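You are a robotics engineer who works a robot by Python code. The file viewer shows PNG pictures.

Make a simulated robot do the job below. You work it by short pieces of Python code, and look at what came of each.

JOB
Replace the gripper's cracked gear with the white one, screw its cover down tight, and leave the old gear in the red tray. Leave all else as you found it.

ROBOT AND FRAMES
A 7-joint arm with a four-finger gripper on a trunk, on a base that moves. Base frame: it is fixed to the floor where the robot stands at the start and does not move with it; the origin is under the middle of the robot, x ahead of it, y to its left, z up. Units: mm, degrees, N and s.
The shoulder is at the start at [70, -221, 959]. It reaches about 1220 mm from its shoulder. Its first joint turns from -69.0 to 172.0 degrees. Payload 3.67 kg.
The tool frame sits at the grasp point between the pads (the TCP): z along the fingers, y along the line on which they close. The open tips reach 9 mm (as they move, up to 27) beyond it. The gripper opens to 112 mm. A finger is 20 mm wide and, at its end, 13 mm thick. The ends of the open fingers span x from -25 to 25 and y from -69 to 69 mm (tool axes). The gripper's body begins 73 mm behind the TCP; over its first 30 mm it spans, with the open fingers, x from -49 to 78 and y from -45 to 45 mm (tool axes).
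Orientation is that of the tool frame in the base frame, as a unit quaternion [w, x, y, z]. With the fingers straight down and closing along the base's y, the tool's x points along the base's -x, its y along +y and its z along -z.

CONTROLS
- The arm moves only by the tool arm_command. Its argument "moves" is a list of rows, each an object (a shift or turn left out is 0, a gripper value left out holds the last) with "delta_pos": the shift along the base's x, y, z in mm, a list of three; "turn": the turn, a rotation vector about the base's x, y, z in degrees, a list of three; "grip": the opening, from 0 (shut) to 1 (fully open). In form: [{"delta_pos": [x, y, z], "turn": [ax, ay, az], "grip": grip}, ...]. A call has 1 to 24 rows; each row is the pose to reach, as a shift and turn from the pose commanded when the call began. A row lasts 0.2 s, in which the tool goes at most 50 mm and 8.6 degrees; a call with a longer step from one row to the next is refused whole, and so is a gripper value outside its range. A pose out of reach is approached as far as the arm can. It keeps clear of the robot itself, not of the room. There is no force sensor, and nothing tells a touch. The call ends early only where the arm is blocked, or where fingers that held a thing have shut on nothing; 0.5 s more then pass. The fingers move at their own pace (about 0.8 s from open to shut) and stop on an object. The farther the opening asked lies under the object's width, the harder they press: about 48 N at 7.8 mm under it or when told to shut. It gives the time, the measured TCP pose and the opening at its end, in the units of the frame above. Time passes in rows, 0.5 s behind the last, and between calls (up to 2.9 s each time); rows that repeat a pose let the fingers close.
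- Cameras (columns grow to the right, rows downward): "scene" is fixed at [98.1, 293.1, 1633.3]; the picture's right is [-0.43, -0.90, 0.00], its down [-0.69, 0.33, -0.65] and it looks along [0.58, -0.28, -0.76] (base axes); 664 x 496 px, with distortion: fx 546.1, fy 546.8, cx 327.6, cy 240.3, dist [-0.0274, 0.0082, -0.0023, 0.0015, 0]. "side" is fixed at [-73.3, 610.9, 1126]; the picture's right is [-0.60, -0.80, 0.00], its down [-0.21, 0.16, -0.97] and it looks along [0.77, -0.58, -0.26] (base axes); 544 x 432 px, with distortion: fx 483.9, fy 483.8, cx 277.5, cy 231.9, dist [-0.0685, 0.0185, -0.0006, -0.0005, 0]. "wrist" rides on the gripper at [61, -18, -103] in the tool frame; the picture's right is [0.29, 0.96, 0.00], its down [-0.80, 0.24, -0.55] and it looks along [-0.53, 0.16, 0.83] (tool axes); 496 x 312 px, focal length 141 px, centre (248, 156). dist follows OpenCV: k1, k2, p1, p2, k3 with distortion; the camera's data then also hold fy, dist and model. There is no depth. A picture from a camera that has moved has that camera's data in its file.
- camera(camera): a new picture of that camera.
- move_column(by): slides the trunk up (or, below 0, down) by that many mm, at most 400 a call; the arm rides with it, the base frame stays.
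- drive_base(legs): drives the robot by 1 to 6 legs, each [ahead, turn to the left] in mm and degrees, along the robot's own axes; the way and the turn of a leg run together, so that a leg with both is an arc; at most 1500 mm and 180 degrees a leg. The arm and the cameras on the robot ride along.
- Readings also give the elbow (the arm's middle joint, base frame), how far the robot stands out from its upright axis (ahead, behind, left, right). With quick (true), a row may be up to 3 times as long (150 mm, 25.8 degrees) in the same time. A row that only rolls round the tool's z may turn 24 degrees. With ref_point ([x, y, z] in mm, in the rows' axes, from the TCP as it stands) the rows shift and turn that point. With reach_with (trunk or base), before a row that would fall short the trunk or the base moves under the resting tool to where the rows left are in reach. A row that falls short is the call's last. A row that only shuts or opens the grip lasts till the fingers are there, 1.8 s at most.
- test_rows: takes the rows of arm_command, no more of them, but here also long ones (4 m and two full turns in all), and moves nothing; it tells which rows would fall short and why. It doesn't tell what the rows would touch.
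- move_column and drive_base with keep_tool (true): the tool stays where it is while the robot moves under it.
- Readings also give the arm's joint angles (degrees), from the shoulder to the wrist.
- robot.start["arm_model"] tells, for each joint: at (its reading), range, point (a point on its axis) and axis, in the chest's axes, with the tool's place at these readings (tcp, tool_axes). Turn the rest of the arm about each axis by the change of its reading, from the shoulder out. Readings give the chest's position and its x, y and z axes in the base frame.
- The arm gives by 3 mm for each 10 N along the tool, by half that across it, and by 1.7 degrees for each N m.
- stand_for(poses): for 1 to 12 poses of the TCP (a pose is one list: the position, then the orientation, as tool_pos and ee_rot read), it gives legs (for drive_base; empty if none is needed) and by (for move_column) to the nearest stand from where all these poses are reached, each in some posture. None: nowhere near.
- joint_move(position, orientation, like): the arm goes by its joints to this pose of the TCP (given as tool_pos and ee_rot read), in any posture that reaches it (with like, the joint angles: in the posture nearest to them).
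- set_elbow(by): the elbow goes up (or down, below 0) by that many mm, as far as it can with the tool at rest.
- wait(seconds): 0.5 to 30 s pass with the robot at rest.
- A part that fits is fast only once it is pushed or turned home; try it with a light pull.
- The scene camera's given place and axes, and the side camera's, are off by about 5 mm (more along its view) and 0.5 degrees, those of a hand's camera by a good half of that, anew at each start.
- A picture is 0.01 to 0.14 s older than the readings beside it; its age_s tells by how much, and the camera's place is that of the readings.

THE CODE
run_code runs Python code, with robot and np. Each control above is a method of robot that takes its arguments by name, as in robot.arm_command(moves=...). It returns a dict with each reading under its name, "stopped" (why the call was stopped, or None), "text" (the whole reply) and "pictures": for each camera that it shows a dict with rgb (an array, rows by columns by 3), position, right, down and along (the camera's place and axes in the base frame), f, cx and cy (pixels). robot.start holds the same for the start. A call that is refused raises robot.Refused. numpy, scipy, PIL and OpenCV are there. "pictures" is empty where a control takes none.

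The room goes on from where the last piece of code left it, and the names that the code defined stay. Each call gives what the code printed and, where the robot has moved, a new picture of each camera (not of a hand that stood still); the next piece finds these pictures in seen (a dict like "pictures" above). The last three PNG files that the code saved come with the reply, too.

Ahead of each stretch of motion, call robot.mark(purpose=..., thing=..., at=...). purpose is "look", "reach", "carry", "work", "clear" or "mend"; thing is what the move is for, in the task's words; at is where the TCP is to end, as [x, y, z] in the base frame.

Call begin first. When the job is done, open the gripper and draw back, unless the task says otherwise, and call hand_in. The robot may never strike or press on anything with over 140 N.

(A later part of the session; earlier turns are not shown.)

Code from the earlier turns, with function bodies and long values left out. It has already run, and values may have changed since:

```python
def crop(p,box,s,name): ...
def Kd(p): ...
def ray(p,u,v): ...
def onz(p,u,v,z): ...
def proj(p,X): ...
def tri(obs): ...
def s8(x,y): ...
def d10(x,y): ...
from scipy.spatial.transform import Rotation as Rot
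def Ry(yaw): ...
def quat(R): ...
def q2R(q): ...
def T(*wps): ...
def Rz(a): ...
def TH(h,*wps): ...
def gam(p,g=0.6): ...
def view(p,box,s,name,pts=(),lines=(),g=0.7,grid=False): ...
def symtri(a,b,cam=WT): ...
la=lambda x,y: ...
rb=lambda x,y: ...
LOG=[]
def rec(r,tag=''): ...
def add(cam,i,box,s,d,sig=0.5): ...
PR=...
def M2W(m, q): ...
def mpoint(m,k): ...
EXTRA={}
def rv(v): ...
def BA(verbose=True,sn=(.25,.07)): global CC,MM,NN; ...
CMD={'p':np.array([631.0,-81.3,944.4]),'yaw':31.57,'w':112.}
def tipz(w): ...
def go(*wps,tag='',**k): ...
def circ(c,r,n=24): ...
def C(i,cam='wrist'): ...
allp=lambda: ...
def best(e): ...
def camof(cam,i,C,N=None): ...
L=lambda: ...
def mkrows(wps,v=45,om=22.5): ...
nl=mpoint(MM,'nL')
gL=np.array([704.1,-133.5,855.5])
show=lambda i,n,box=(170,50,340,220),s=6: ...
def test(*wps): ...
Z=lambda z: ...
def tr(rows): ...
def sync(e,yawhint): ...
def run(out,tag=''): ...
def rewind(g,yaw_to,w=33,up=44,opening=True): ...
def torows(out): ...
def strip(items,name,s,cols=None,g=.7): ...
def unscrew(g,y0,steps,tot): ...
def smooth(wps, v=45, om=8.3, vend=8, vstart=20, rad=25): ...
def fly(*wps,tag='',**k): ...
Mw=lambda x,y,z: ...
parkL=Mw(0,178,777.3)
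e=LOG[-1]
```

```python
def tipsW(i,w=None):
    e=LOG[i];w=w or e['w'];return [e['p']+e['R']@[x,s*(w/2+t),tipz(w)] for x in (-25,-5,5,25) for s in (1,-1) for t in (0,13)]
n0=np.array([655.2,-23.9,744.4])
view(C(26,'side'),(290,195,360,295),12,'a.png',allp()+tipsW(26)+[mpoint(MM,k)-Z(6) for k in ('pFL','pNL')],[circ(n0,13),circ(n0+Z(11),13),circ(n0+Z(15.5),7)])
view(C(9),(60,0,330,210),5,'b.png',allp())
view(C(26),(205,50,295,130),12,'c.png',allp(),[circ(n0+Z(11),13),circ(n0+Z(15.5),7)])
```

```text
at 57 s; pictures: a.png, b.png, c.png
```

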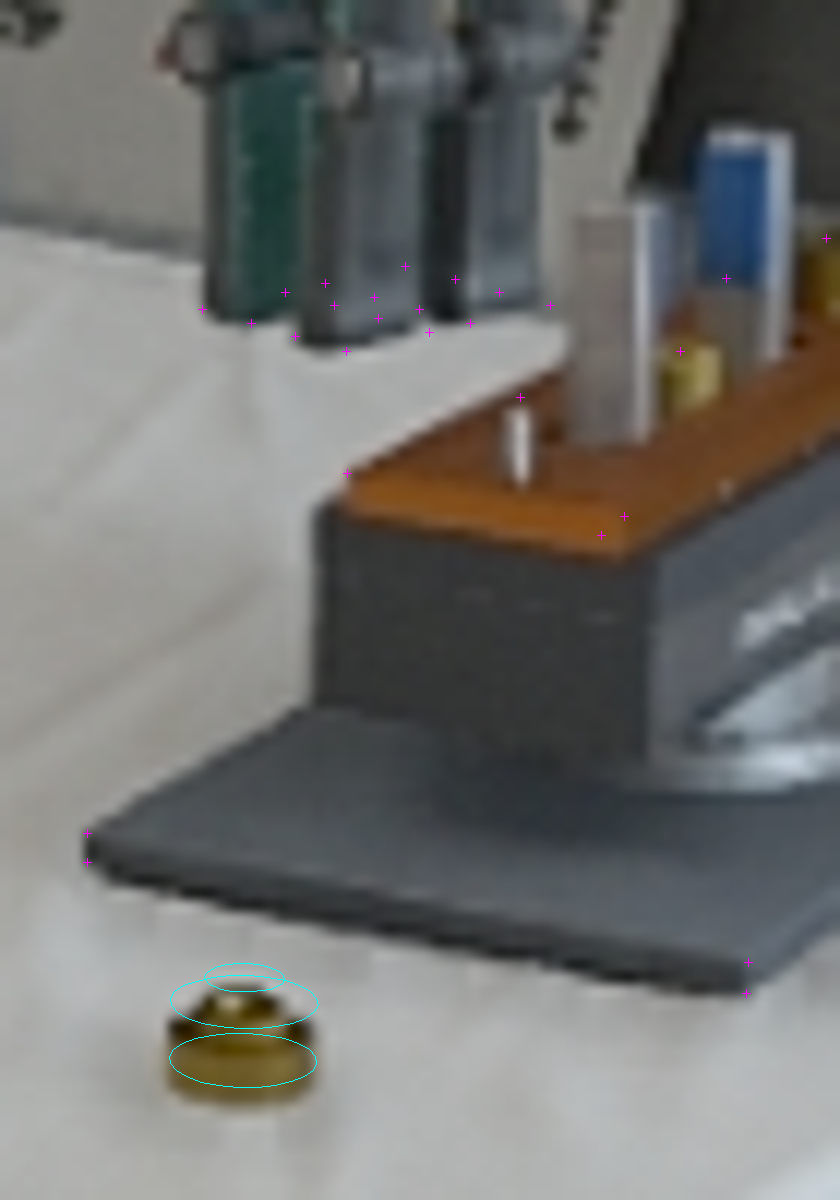

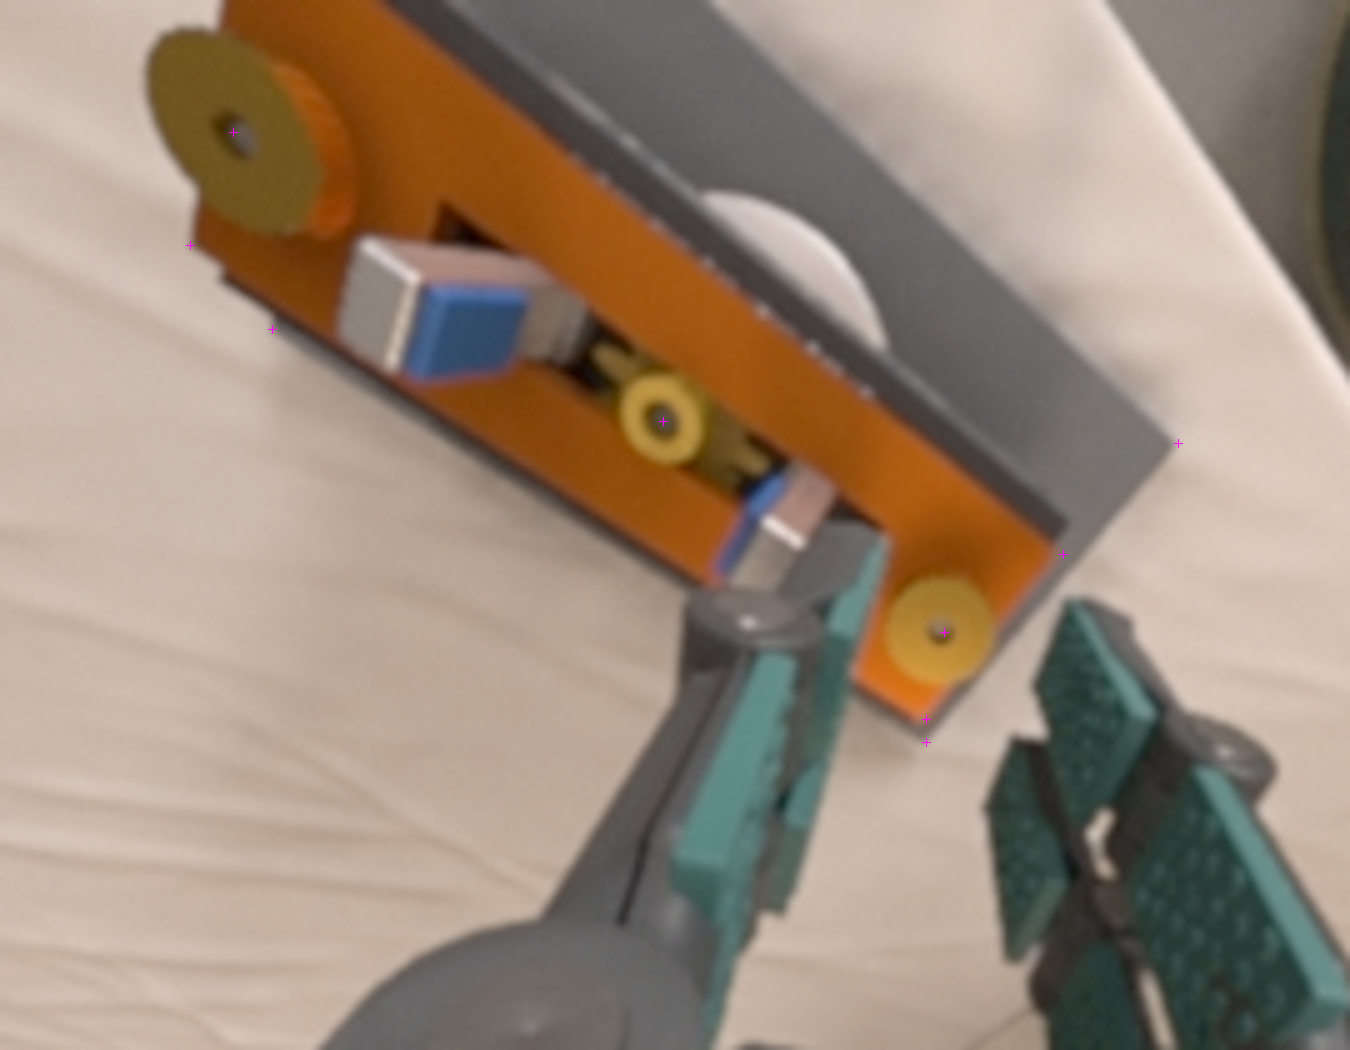

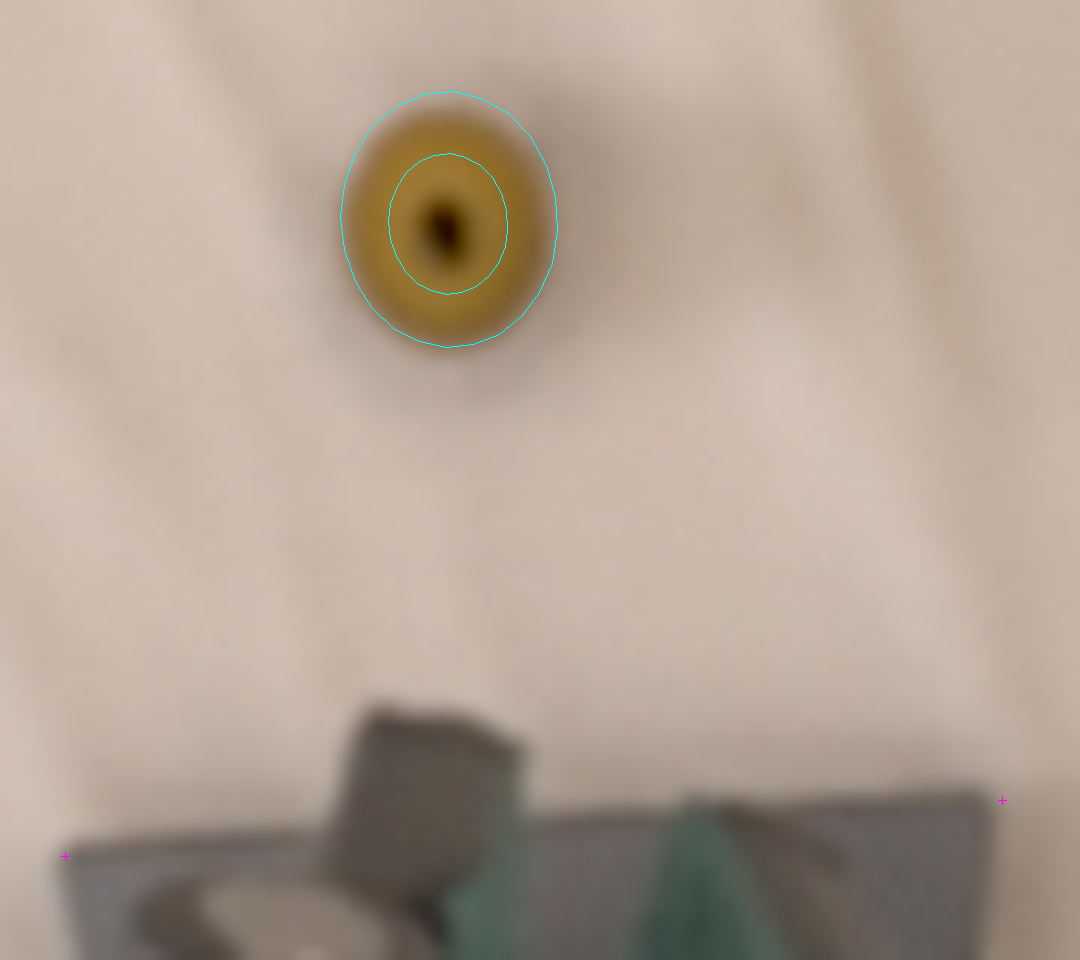

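```python
PR.update(ux=(655,20),uy=(-24,20),zt=(742,20))
EXTRA['u']=lambda m:np.array([m['ux'],m['uy'],m['zt']+15]);EXTRA['um']=lambda m:np.array([m['ux'],m['uy'],m['zt']+5.5])
add('wrist',26,(205,50),12,{'u':(445,232),'pNL':(54,845),'pFL':(999,782)})
add('side',26,(290,195),12,{'um':(241,1052),'u':(242,998)})
add('scene',26,(337,262),15,{'um':(221,236)})
add('wrist',9,(60,0),5,{'nR':(234,135),'hub':(662,420),'cFR':(192,243),'cNL':(1060,549),'cFL':(923,716),'pNL':(1176,442),'pFL':(924,740),'joNR':(363,235),'joFR':(336,333),'jiNR':(421,280),'jiFR':(394,374)})
add('wrist',5,(170,50),6,{'pNL':(204,73),'pFL':(812,283),'pFR':(492,925),'joNL':(333,845),'joFL':(448,857)})
add('wrist',6,(235,0),10,{'hub':(433,452),'joFL':(190,1083),'joNL':(428,1150),'jiFL':(237,945),'jiNL':(480,1025)})
add('wrist',6,(170,50),6,{'pFL':(160,468)})
BA(sn=(.35,.07));nl=mpoint(MM,'nL');nr=mpoint(MM,'nR');print(nl,nr)
from scipy.spatial.transform import Slerp
def Rtilt(yaw,t): return Ry(yaw)@Rot.from_euler('y',t,degrees=True).as_matrix()
print(Rtilt(120,75))
def prow(p,R,w):
    return {'delta_pos':[float(a) for a in np.array(p)-CMD['p']],'turn':[float(a) for a in np.degrees(Rot.from_matrix(R@(CMD['T']@Ry(CMD['yaw'])).T).as_rotvec())],'grip':float(w/112)}
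n0=np.array([MM['ux'],MM['uy'],MM['zt']])
for yaw in (-160,-130,-100,60,85):
    rows=[prow(n0+Z(100),Ry(yaw),40),prow(n0+Z(28),Ry(yaw),40),prow(n0+Z(50),Rtilt(yaw,40),20),prow(n0+Z(33),Rtilt(yaw,77),20),prow(n0+Z(28),Ry(yaw),40)]
    print(yaw,tr(rows))
```

```text
{'cx': (731.6, 0.29), 'cy': (-203.38, 0.33), 'th': (21.47, 0.13), 'zp': (749.71, 1.07), 'pl': (119.31, 0.43), 'pw': (69.05, 0.29), 'zc': (821.05, 0.99), 'cl': (90.46, 0.36), 'cw': (28.84, 0.21), 'zn': (836.86, 0.97), 'nd': (75.25, 0.34), 'zh': (828.57, 1.15), 'tz': (8.32, 0.77), 'ty': (0.65, 0.23), 'cox': (-0.18, 0.2), 'coy': (0.01, 0.25), 'jL': (37.91, 0.33), 'jR': (38.12, 0.35), 'jw': (7.78, 0.11), 'zj': (866.7, 0.88), 'jt': (8.39, 0.19), 'tz2': (25.91, 0.8), 'ux': (655.79, 0.72), 'uy': (-24.57, 0.64), 'zt': (739.62, 1.39)}
{'wrist': array([-1.07,  0.08,  4.27,  0.31,  0.26,  0.09, -0.74,  0.24]), 'scene': array([-1.43,  2.3 ,  0.79, -0.66, -0.09, -0.17]), 'side': array([ 2.41,  1.83,  6.06, -0.39, -0.08,  0.14])} [0.32 0.5  0.93 0.12 0.11 0.11 0.25 0.28]
rms 0.8 [(('wrist', 1, 'cNL'), array([-1.2,  0.4])), (('wrist', 1, 'cFL'), array([ 0.2, -1.2])), (('wrist', 2, 'joNL'), array([ 1.6, -0. ])), (('wrist', 3, 'cNL'), array([-0.3, -1.5])), (('wrist', 5, 'joNL'), array([ 1.9, -0.6]))]
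[ 704.06 -133.35  836.86] [ 759.14 -273.41  836.86]
[[ 0.13 -0.87  0.48]
 [-0.22 -0.5  -0.84]
 [ 0.97  0.   -0.26]]
-160 would fall short: row 3, 4, 5 (row 3: joint 4 at its end (1 is at the shoulder); short by 4.0 mm and 8.0 degrees; another posture of the arm reaches the last pose; with reach_with the robot looks for a place from which the rows are in reach)
-130 would fall short: row 4, 5 (row 4: joint 1, 4 at its end (1 is at the shoulder); short by 14.0 mm and 31.0 degrees; another posture of the arm reaches the last pose; with reach_with the robot looks for a place from which the rows are in reach)
-100 every row is in reach
60 every row is in reach
85 every row is in reach
at 57 s; pictures: scene, wrist, side
```

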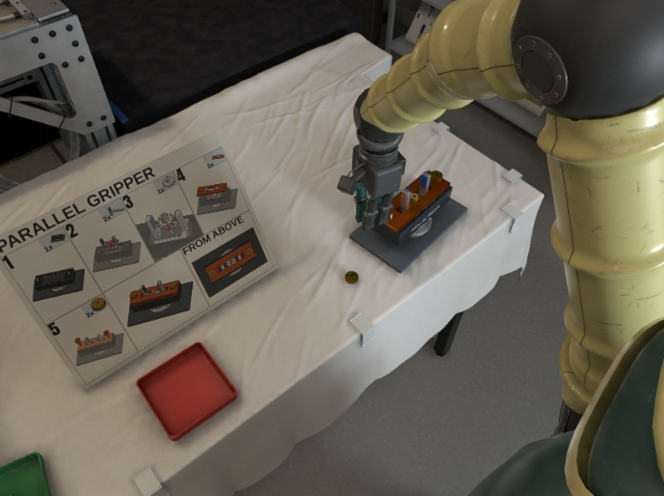

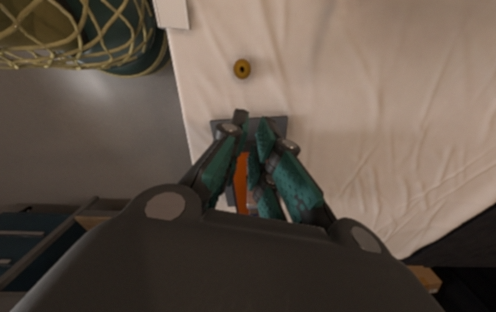

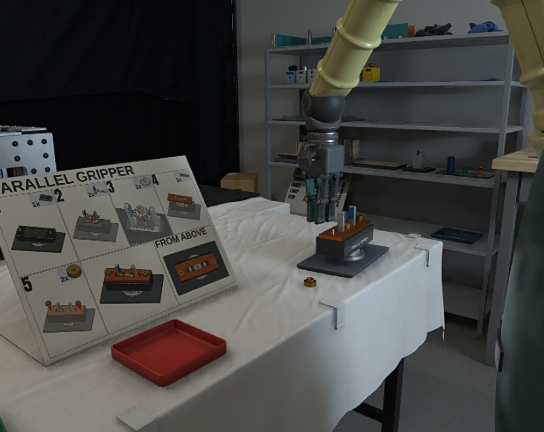

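```python
def torows(out):
    Rc=CMD['T']@Ry(CMD['yaw']);flat=np.allclose(CMD['T'],np.eye(3)) and all(len(q)<6 or q[5]==0 for q in out)
    def turn(q):
        if flat: return [0,0,q[3]-CMD['yaw']]
        assert abs(q[3]-CMD['yaw'])<175
        return np.degrees(Rot.from_matrix(Rq(q)@Rc.T).as_rotvec())
    return [{'delta_pos':[float(a) for a in q[:3]-CMD['p']],'turn':[float(a) for a in turn(q)],'grip':float(np.clip(q[4]/112,0,1))} for q in out]
Rq=lambda q:Rtilt(q[3],q[5] if len(q)>5 else 0)
def run(out,tag=''):
    assert len(out)<=24,len(out)
    rows=torows(out);t=tr(rows);assert t.startswith('every row'),t
    r=robot.arm_command(moves=rows)
    q=out[-1];CMD.update(p=q[:3].copy(),yaw=float(q[3]),w=float(q[4]),T=Rq(q)@Ry(q[3]).T)
    pics=dict(r.get('pictures') or {})
    for c in ('wrist','scene','side'):
        if c not in pics: pics[c]=robot.camera(camera=c)['pictures'][c]
    e=dict(tag=tag,p=np.array(r['tool_pos'],float),R=q2R(r['ee_rot']),w=r['grip_width'],j=r['joint angles'],text=r['text'],cmd=q.copy(),**pics)
    e['bp'],e['bR']=best(e); e['p_read']=e['p']; e['p']=e['bp'];e['R']=e['bR'];LOG.append(e)
    e['dr']=np.degrees(Rot.from_matrix(e['R']@Rq(q).T).as_rotvec());e['dp']=e['p']-q[:3]
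    print(len(LOG)-1,tag,'t',r['clock'],'cmd',q,'| dp',e['dp'],'(read',e['p_read']-q[:3],') dr',e['dr'],'w',e['w'],'j',e['j'])
    std=('clock','tool_pos','ee_rot','grip_width','joint','elbow','trunk','robot x','stands','chest')
    odd=[l for l in r['text'].split('\n') if l and not l.startswith(std)]
    if odd or r['stopped']:
        print(r['text']); raise RuntimeError('call ended oddly: %s %s'%(r['stopped'],odd))
    return e
YF=-100
n0=np.array([655.8,-24.6,741.])
gA=n0-Ry(YF)@[-18,0,27]
robot.mark(purpose='mend',thing="the fallen left nut",at=list(gA))
CMD['w']=14
fly((gA+Z(90),YF,38),(gA+Z(20),YF,38),tag='above fallen nut')
view(C(-1),(190,100,310,220),9,'a.png',allp(),[circ(n0+Z(11),12.5),circ(n0+Z(15.5),7)])
view(C(-1,'side'),(285,235,345,295),16,'b.png',tipsW(-1),[circ(n0,12.5),circ(n0+Z(11),12.5)])
e=LOG[0];view(C(0,'side'),(455,90,545,200),9,'c.png',[e['p']+e['R']@[x,y,z] for x in (-49,) for y in (0,20) for z in (-73,-85,-103)])
```

```text
27 above fallen nut t 58.4 cmd [ 658.93   -6.87  788.   -100.     38.  ] | dp [0.65 0.88 0.07] (read [0.27 1.27 0.3 ] ) dr [ 0.11  0.33 -0.06] w 37.9 j [151.7, -7.8, -22.2, 127.5, 32.9, -32.7, 86.5]
at 58 s; pictures: scene, wrist, side, a.png, b.png, c.png
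```

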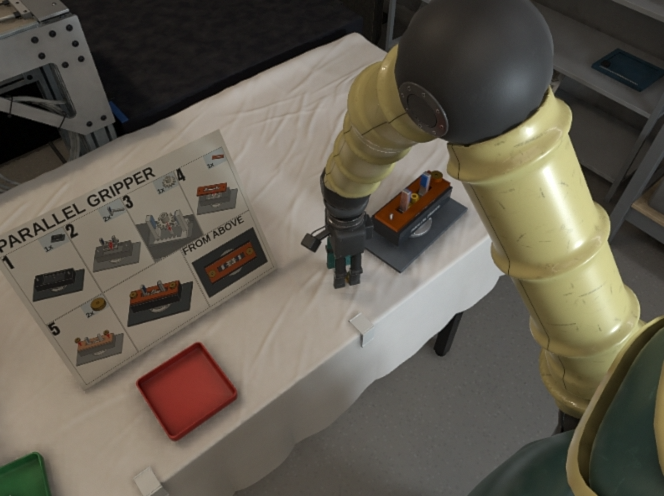

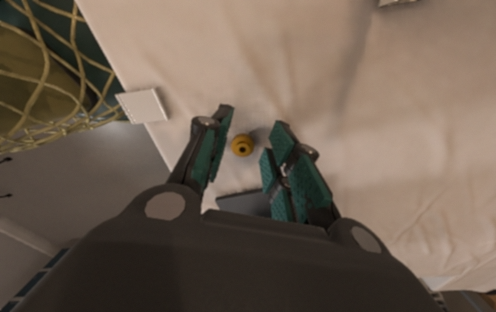

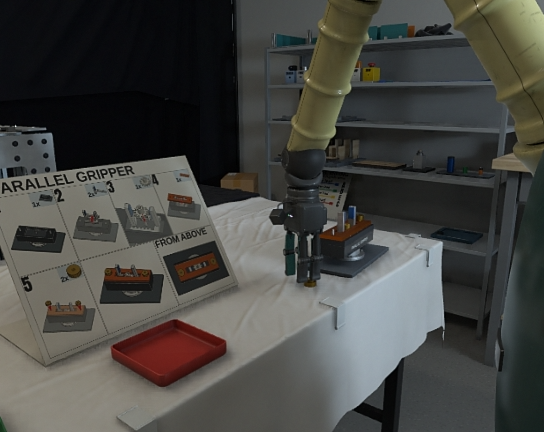

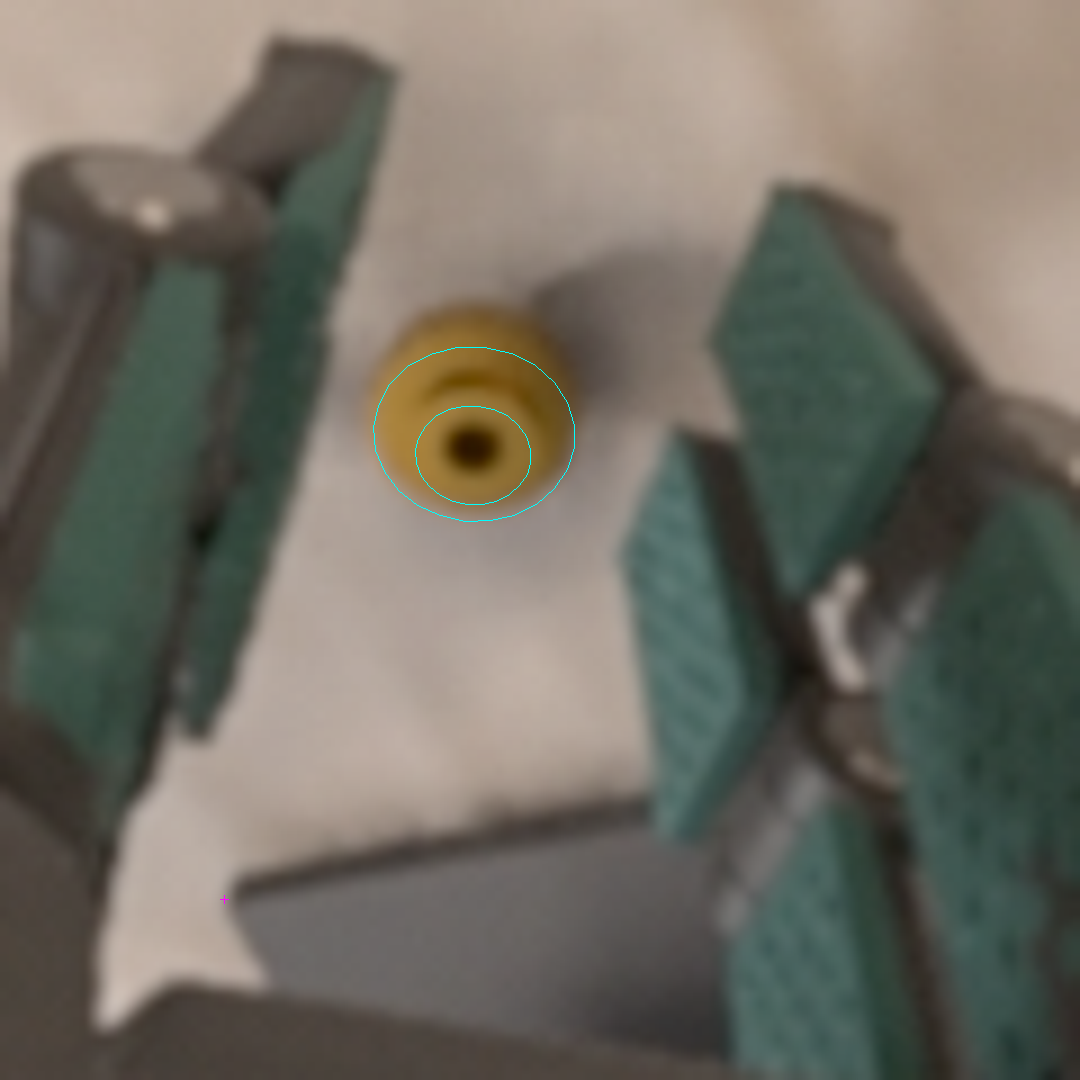

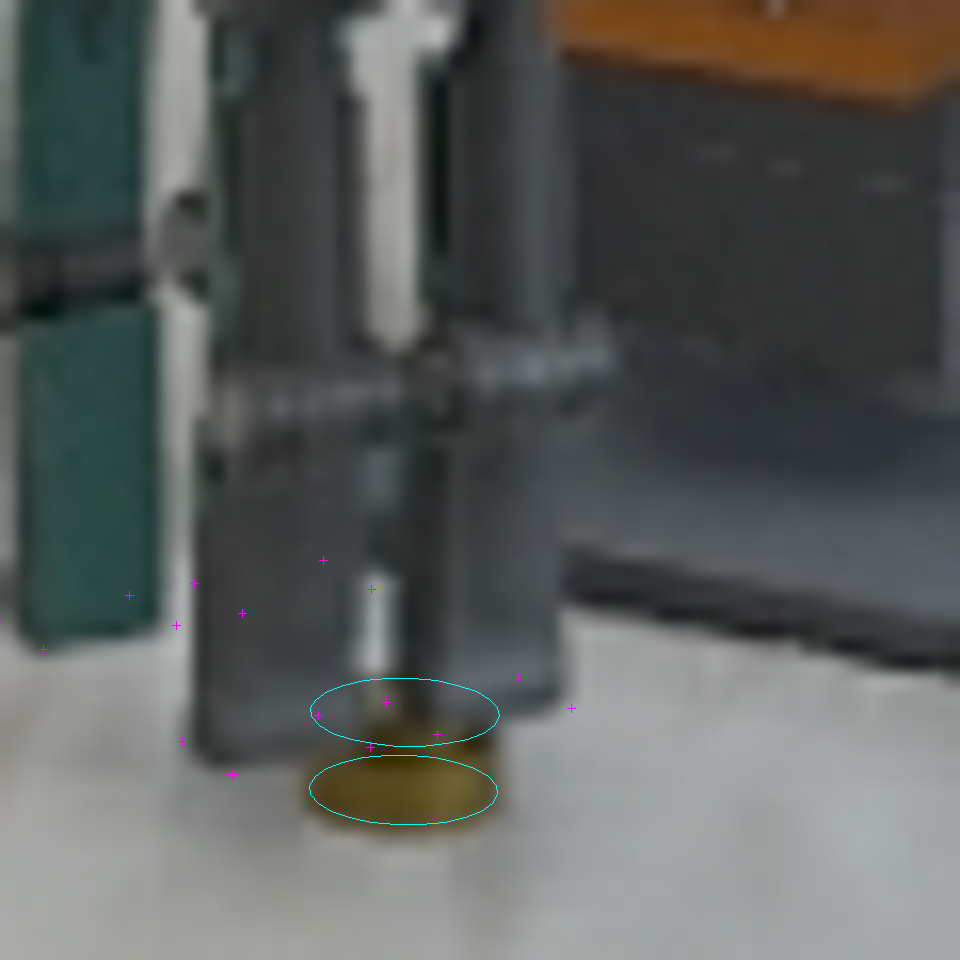

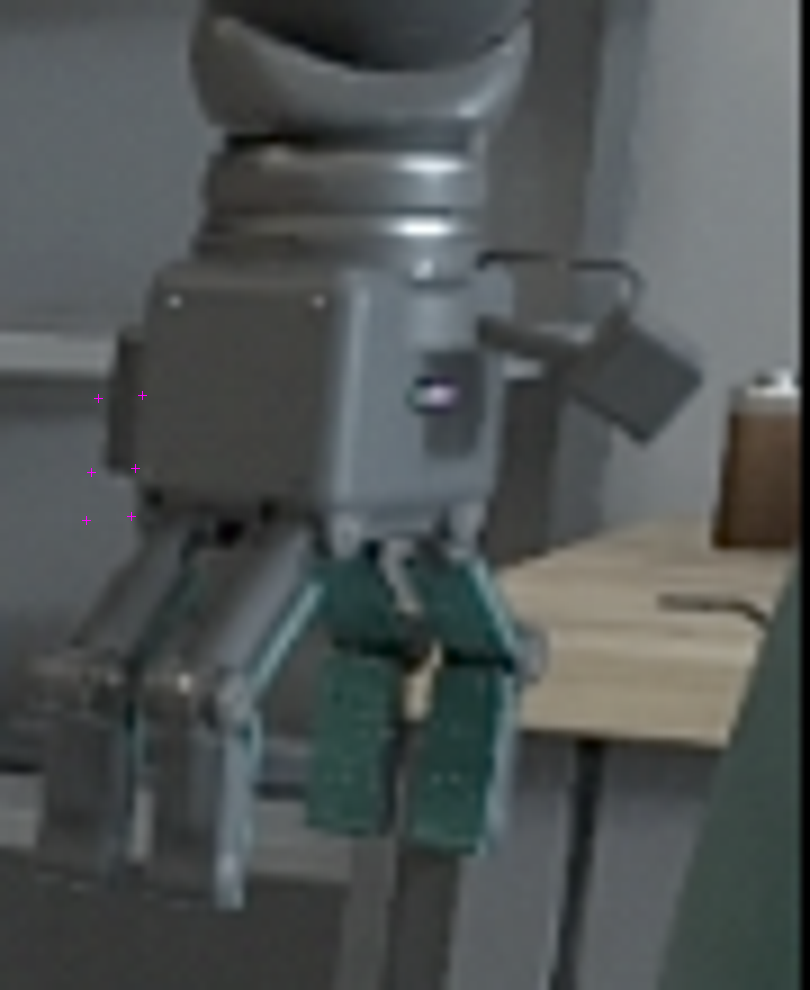

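```python
add('wrist',27,(190,100),9,{'u':(473,448),'pNL':(226,895)})
BA(False,sn=(.35,.07));print([round(MM[k],1) for k in ('ux','uy','zt','zc','zn','zp')])
CMD['p']=CMD['p']+[.6,.8,.1]; CMD['T']=rv([.1,.25,0])
n0=np.array([MM['ux'],MM['uy'],739.6]);gA=n0-Ry(YF)@[-17.5,0,26.8]
run([np.r_[gA+Z(8),YF,36],np.r_[gA+Z(2),YF,33],np.r_[gA,YF,33],np.r_[gA,YF,21.5]],'grip fallen nut')
view(C(-1),(190,100,310,220),9,'a.png',allp(),[circ(n0+Z(11),12.5),circ(n0+Z(15.5),7)])
view(C(-1,'side'),(285,245,345,305),16,'b.png',tipsW(-1),[circ(n0,12.5),circ(n0+Z(11),12.5)])
```

```text
[np.float64(655.7), np.float64(-24.6), np.float64(739.6), np.float64(821.0), np.float64(836.8), np.float64(749.5)]
28 grip fallen nut t 60.0 cmd [ 658.76   -7.33  766.4  -100.     21.5 ] | dp [-0.4  -1.12  0.26] (read [ 0.34 -1.77  0.8 ] ) dr [-0.17 -0.25 -0.11] w 24.2 j [150.0, -6.6, -21.4, 128.2, 33.8, -29.4, 85.7]
at 60 s; pictures: scene, wrist, side, a.png, b.png
```

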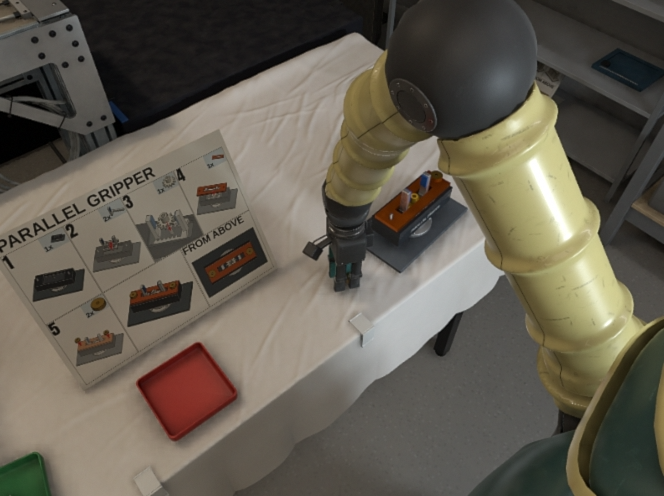

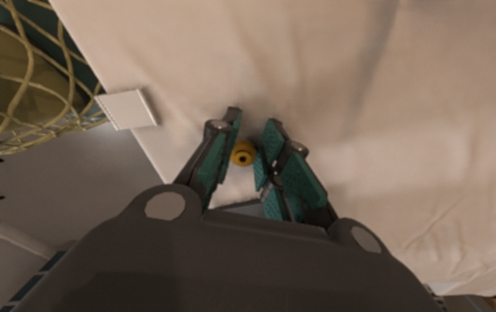

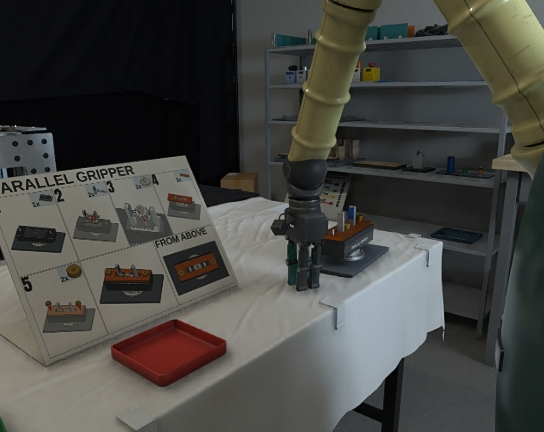

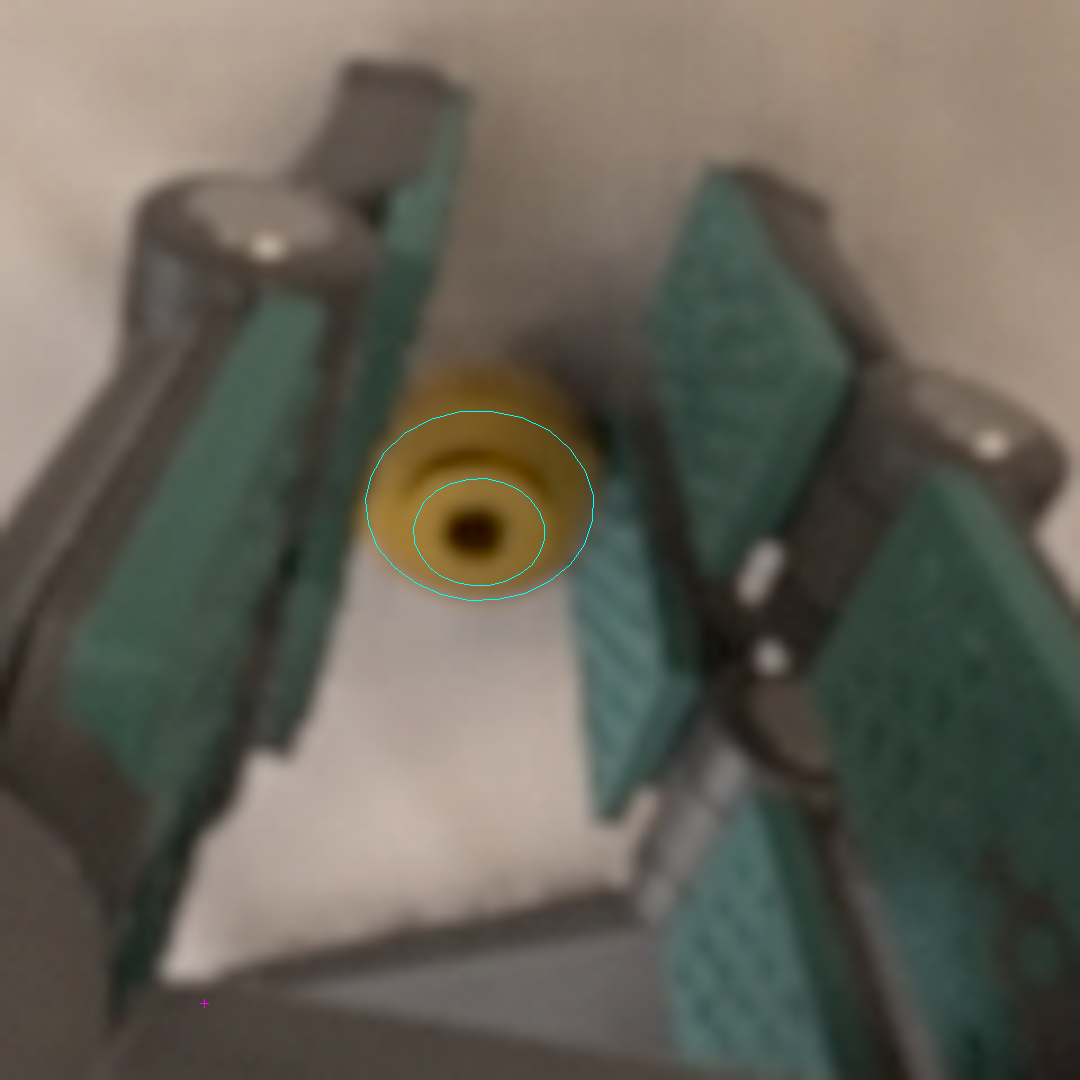

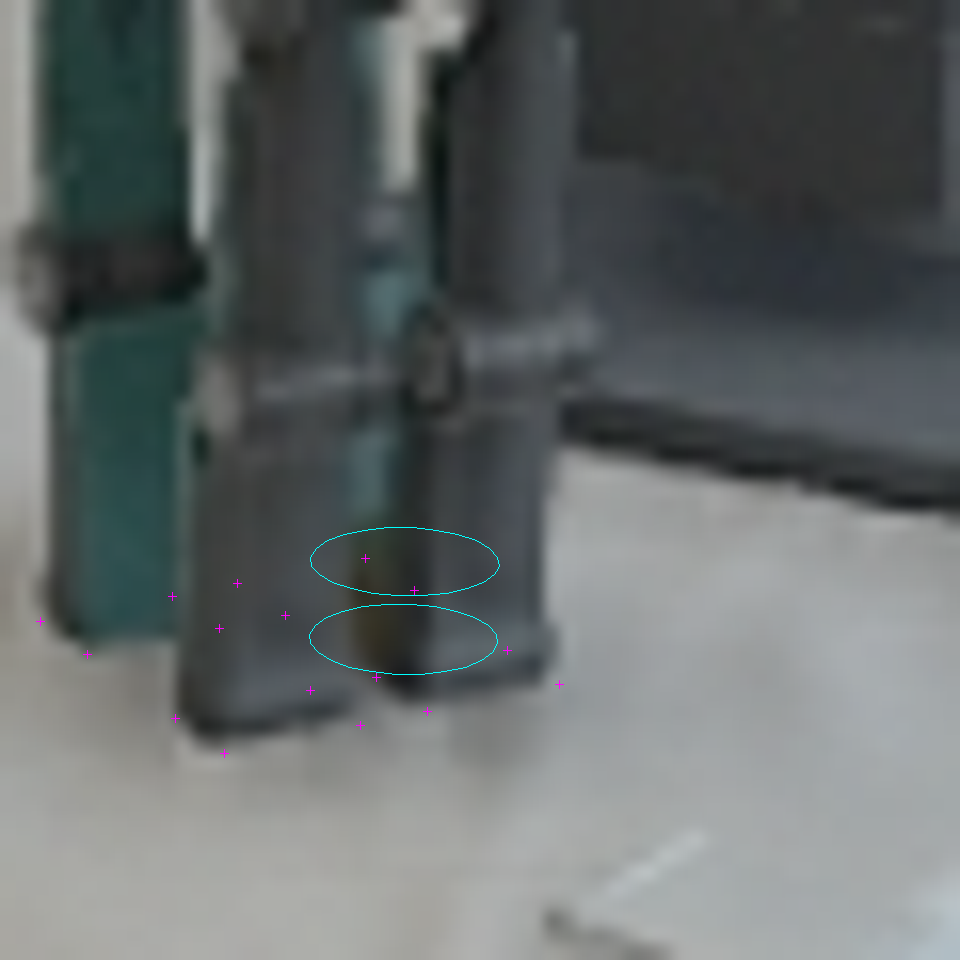

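```python
def tq(ref,at,t,w,yaw=None):
    yaw=YF if yaw is None else yaw
    return np.r_[np.array(at,float)-Rtilt(yaw,t)@np.array(ref,float),yaw,w,t]
e0=[-29.5,0,27];a0=CMD['p']+Ry(YF)@e0;a1=np.array([615,110,739.6])
rows=[tq(e0,a0+Z(7),0,21.5)]
for k in range(1,11):
    s=k/10;h=3*s*s-2*s**3
    rows.append(tq(e0,a0+(a1-a0)*min(1,1.15*h)+Z(16+22*np.sin(np.pi*s)),77*s,21.5))
rows.append(tq(e0,a1+Z(6),77,21.5))
robot.mark(purpose='mend',thing="the fallen left nut",at=[float(a) for a in rows[-1][:3]-Z(6)])
run(rows,'tilted A')
view(C(-1),(190,100,310,220),9,'a.png')
view(C(-1,'side'),(230,210,390,330),8,'b.png')
```

```text
29 tilted A t 64.6 cmd [ 611.58   90.63  780.42 -100.     21.5    77.  ] | dp [-0.32 -1.9  -0.8 ] (read [ 0.02 -2.43 -1.22] ) dr [ 0.04 -0.   -0.44] w 24.2 j [155.3, 92.6, 5.1, 139.0, 32.8, 2.7, 41.0]
at 65 s; pictures: scene, wrist, side, a.png, b.png
```

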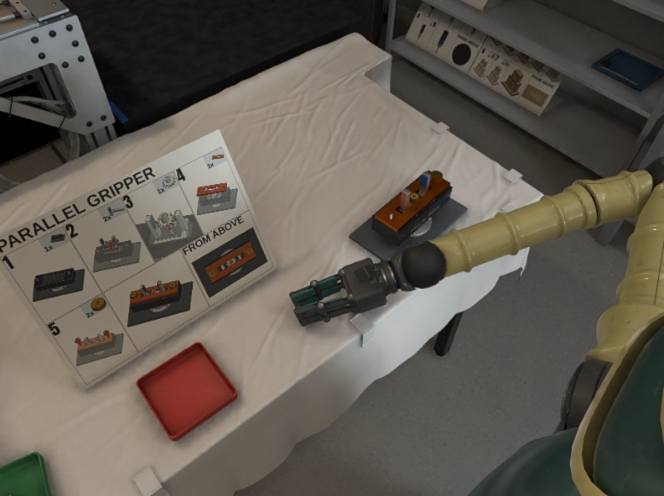

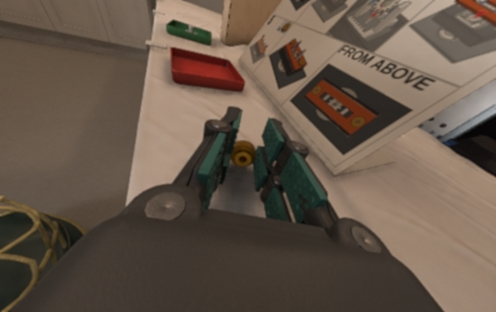

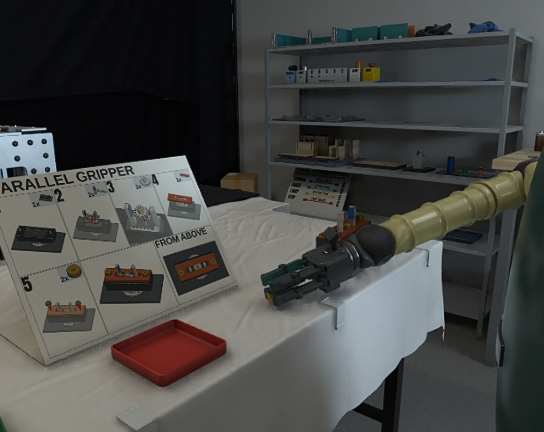

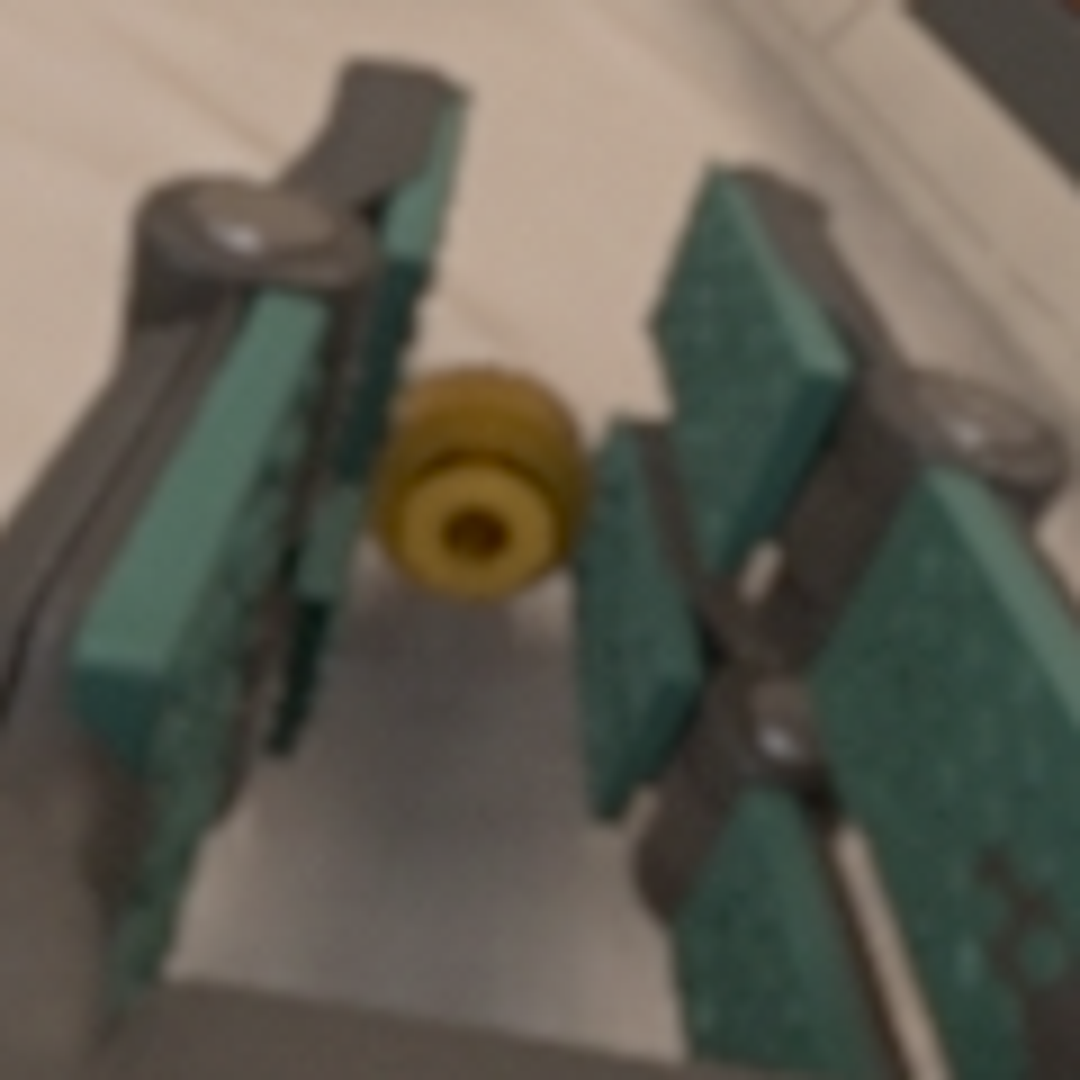

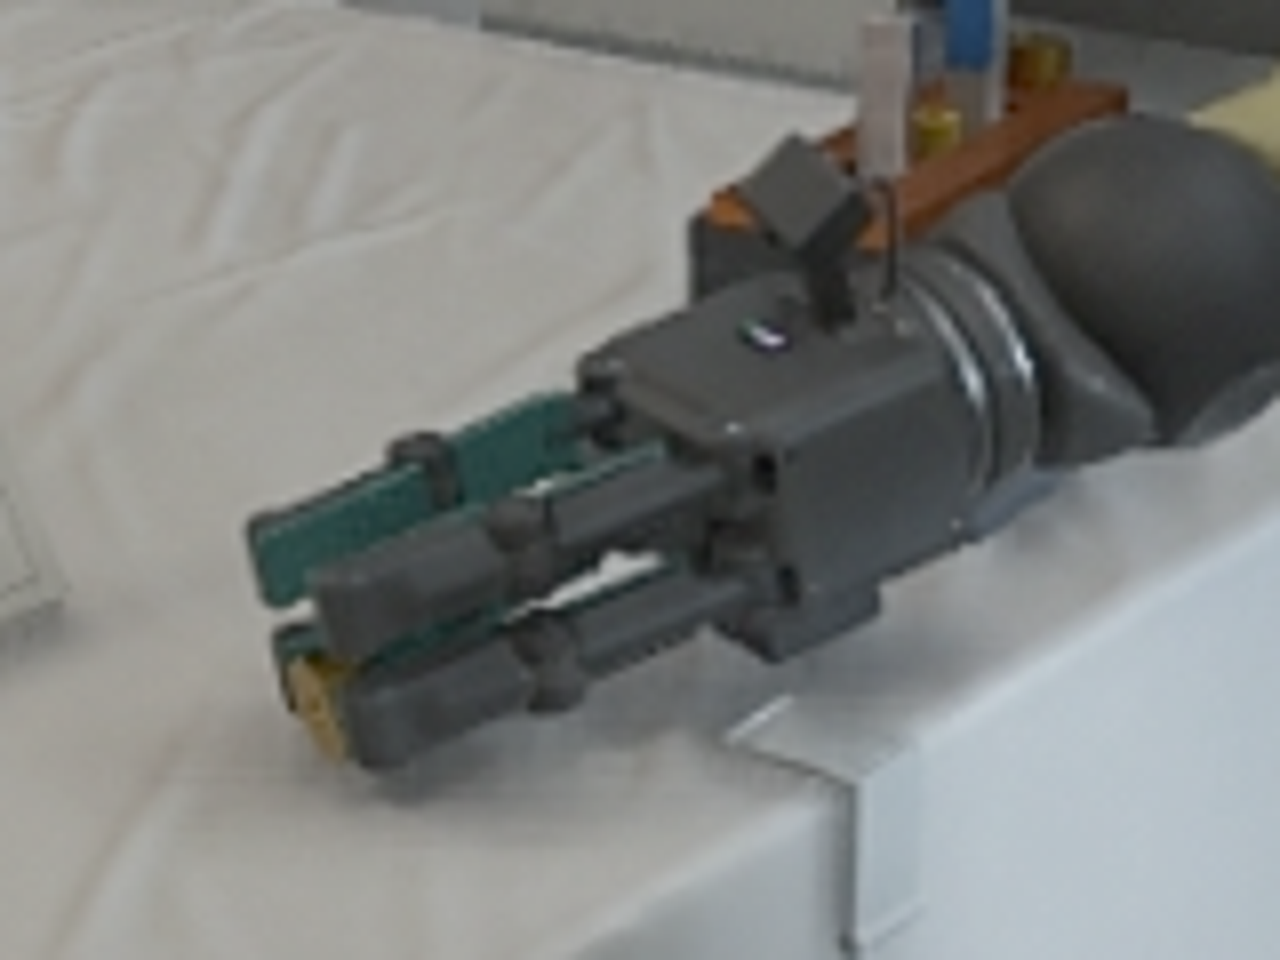

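```python
print(LOG[-1]['text'])
run([tq(e0,a1+Z(2),77,21.5),tq(e0,a1+Z(0.2),77,21.5),tq(e0,a1+Z(0.2),77,21.5),tq(e0,a1+Z(0.2),77,32)],'on rim')
view(C(-1),(190,100,310,220),9,'a.png')
view(C(-1,'side'),(245,255,345,325),12,'b.png')
```

```text
clock: 64.6
tool_pos: [611.6, 88.2, 779.2]
ee_rot: [-0.399, 0.602, 0.5, 0.479]
grip_width: 24.2
joint angles: [155.3, 92.6, 5.1, 139.0, 32.8, 2.7, 41.0]
elbow: [468.8, -582.2, 930.6]
joints allow a turn about the tool's z of: [190.0, -260.0]
trunk travel left (down, up): [-407.0, 433.0]
robot x, y, heading: [-0.4, 1.2, 31.4]
stands out: [607.0, 280.0, 300.0, 827.0]
chest position: [-0.3, -0.2, 965.5]
chest axes: [[0.8522, 0.5232, 0.0], [-0.5232, 0.8522, 0.0006], [0.0003, -0.0005, 1.0]]
30 on rim t 65.7 cmd [ 611.58   90.63  774.62 -100.     32.     77.  ] | dp [-0.18 -2.74  0.31] (read [ 0.42 -2.93 -0.32] ) dr [-0.03  0.14 -0.44] w 31.5 j [159.0, 93.0, 0.7, 138.7, 32.2, 2.5, 41.0]
at 66 s; pictures: scene, wrist, side, a.png, b.png
```

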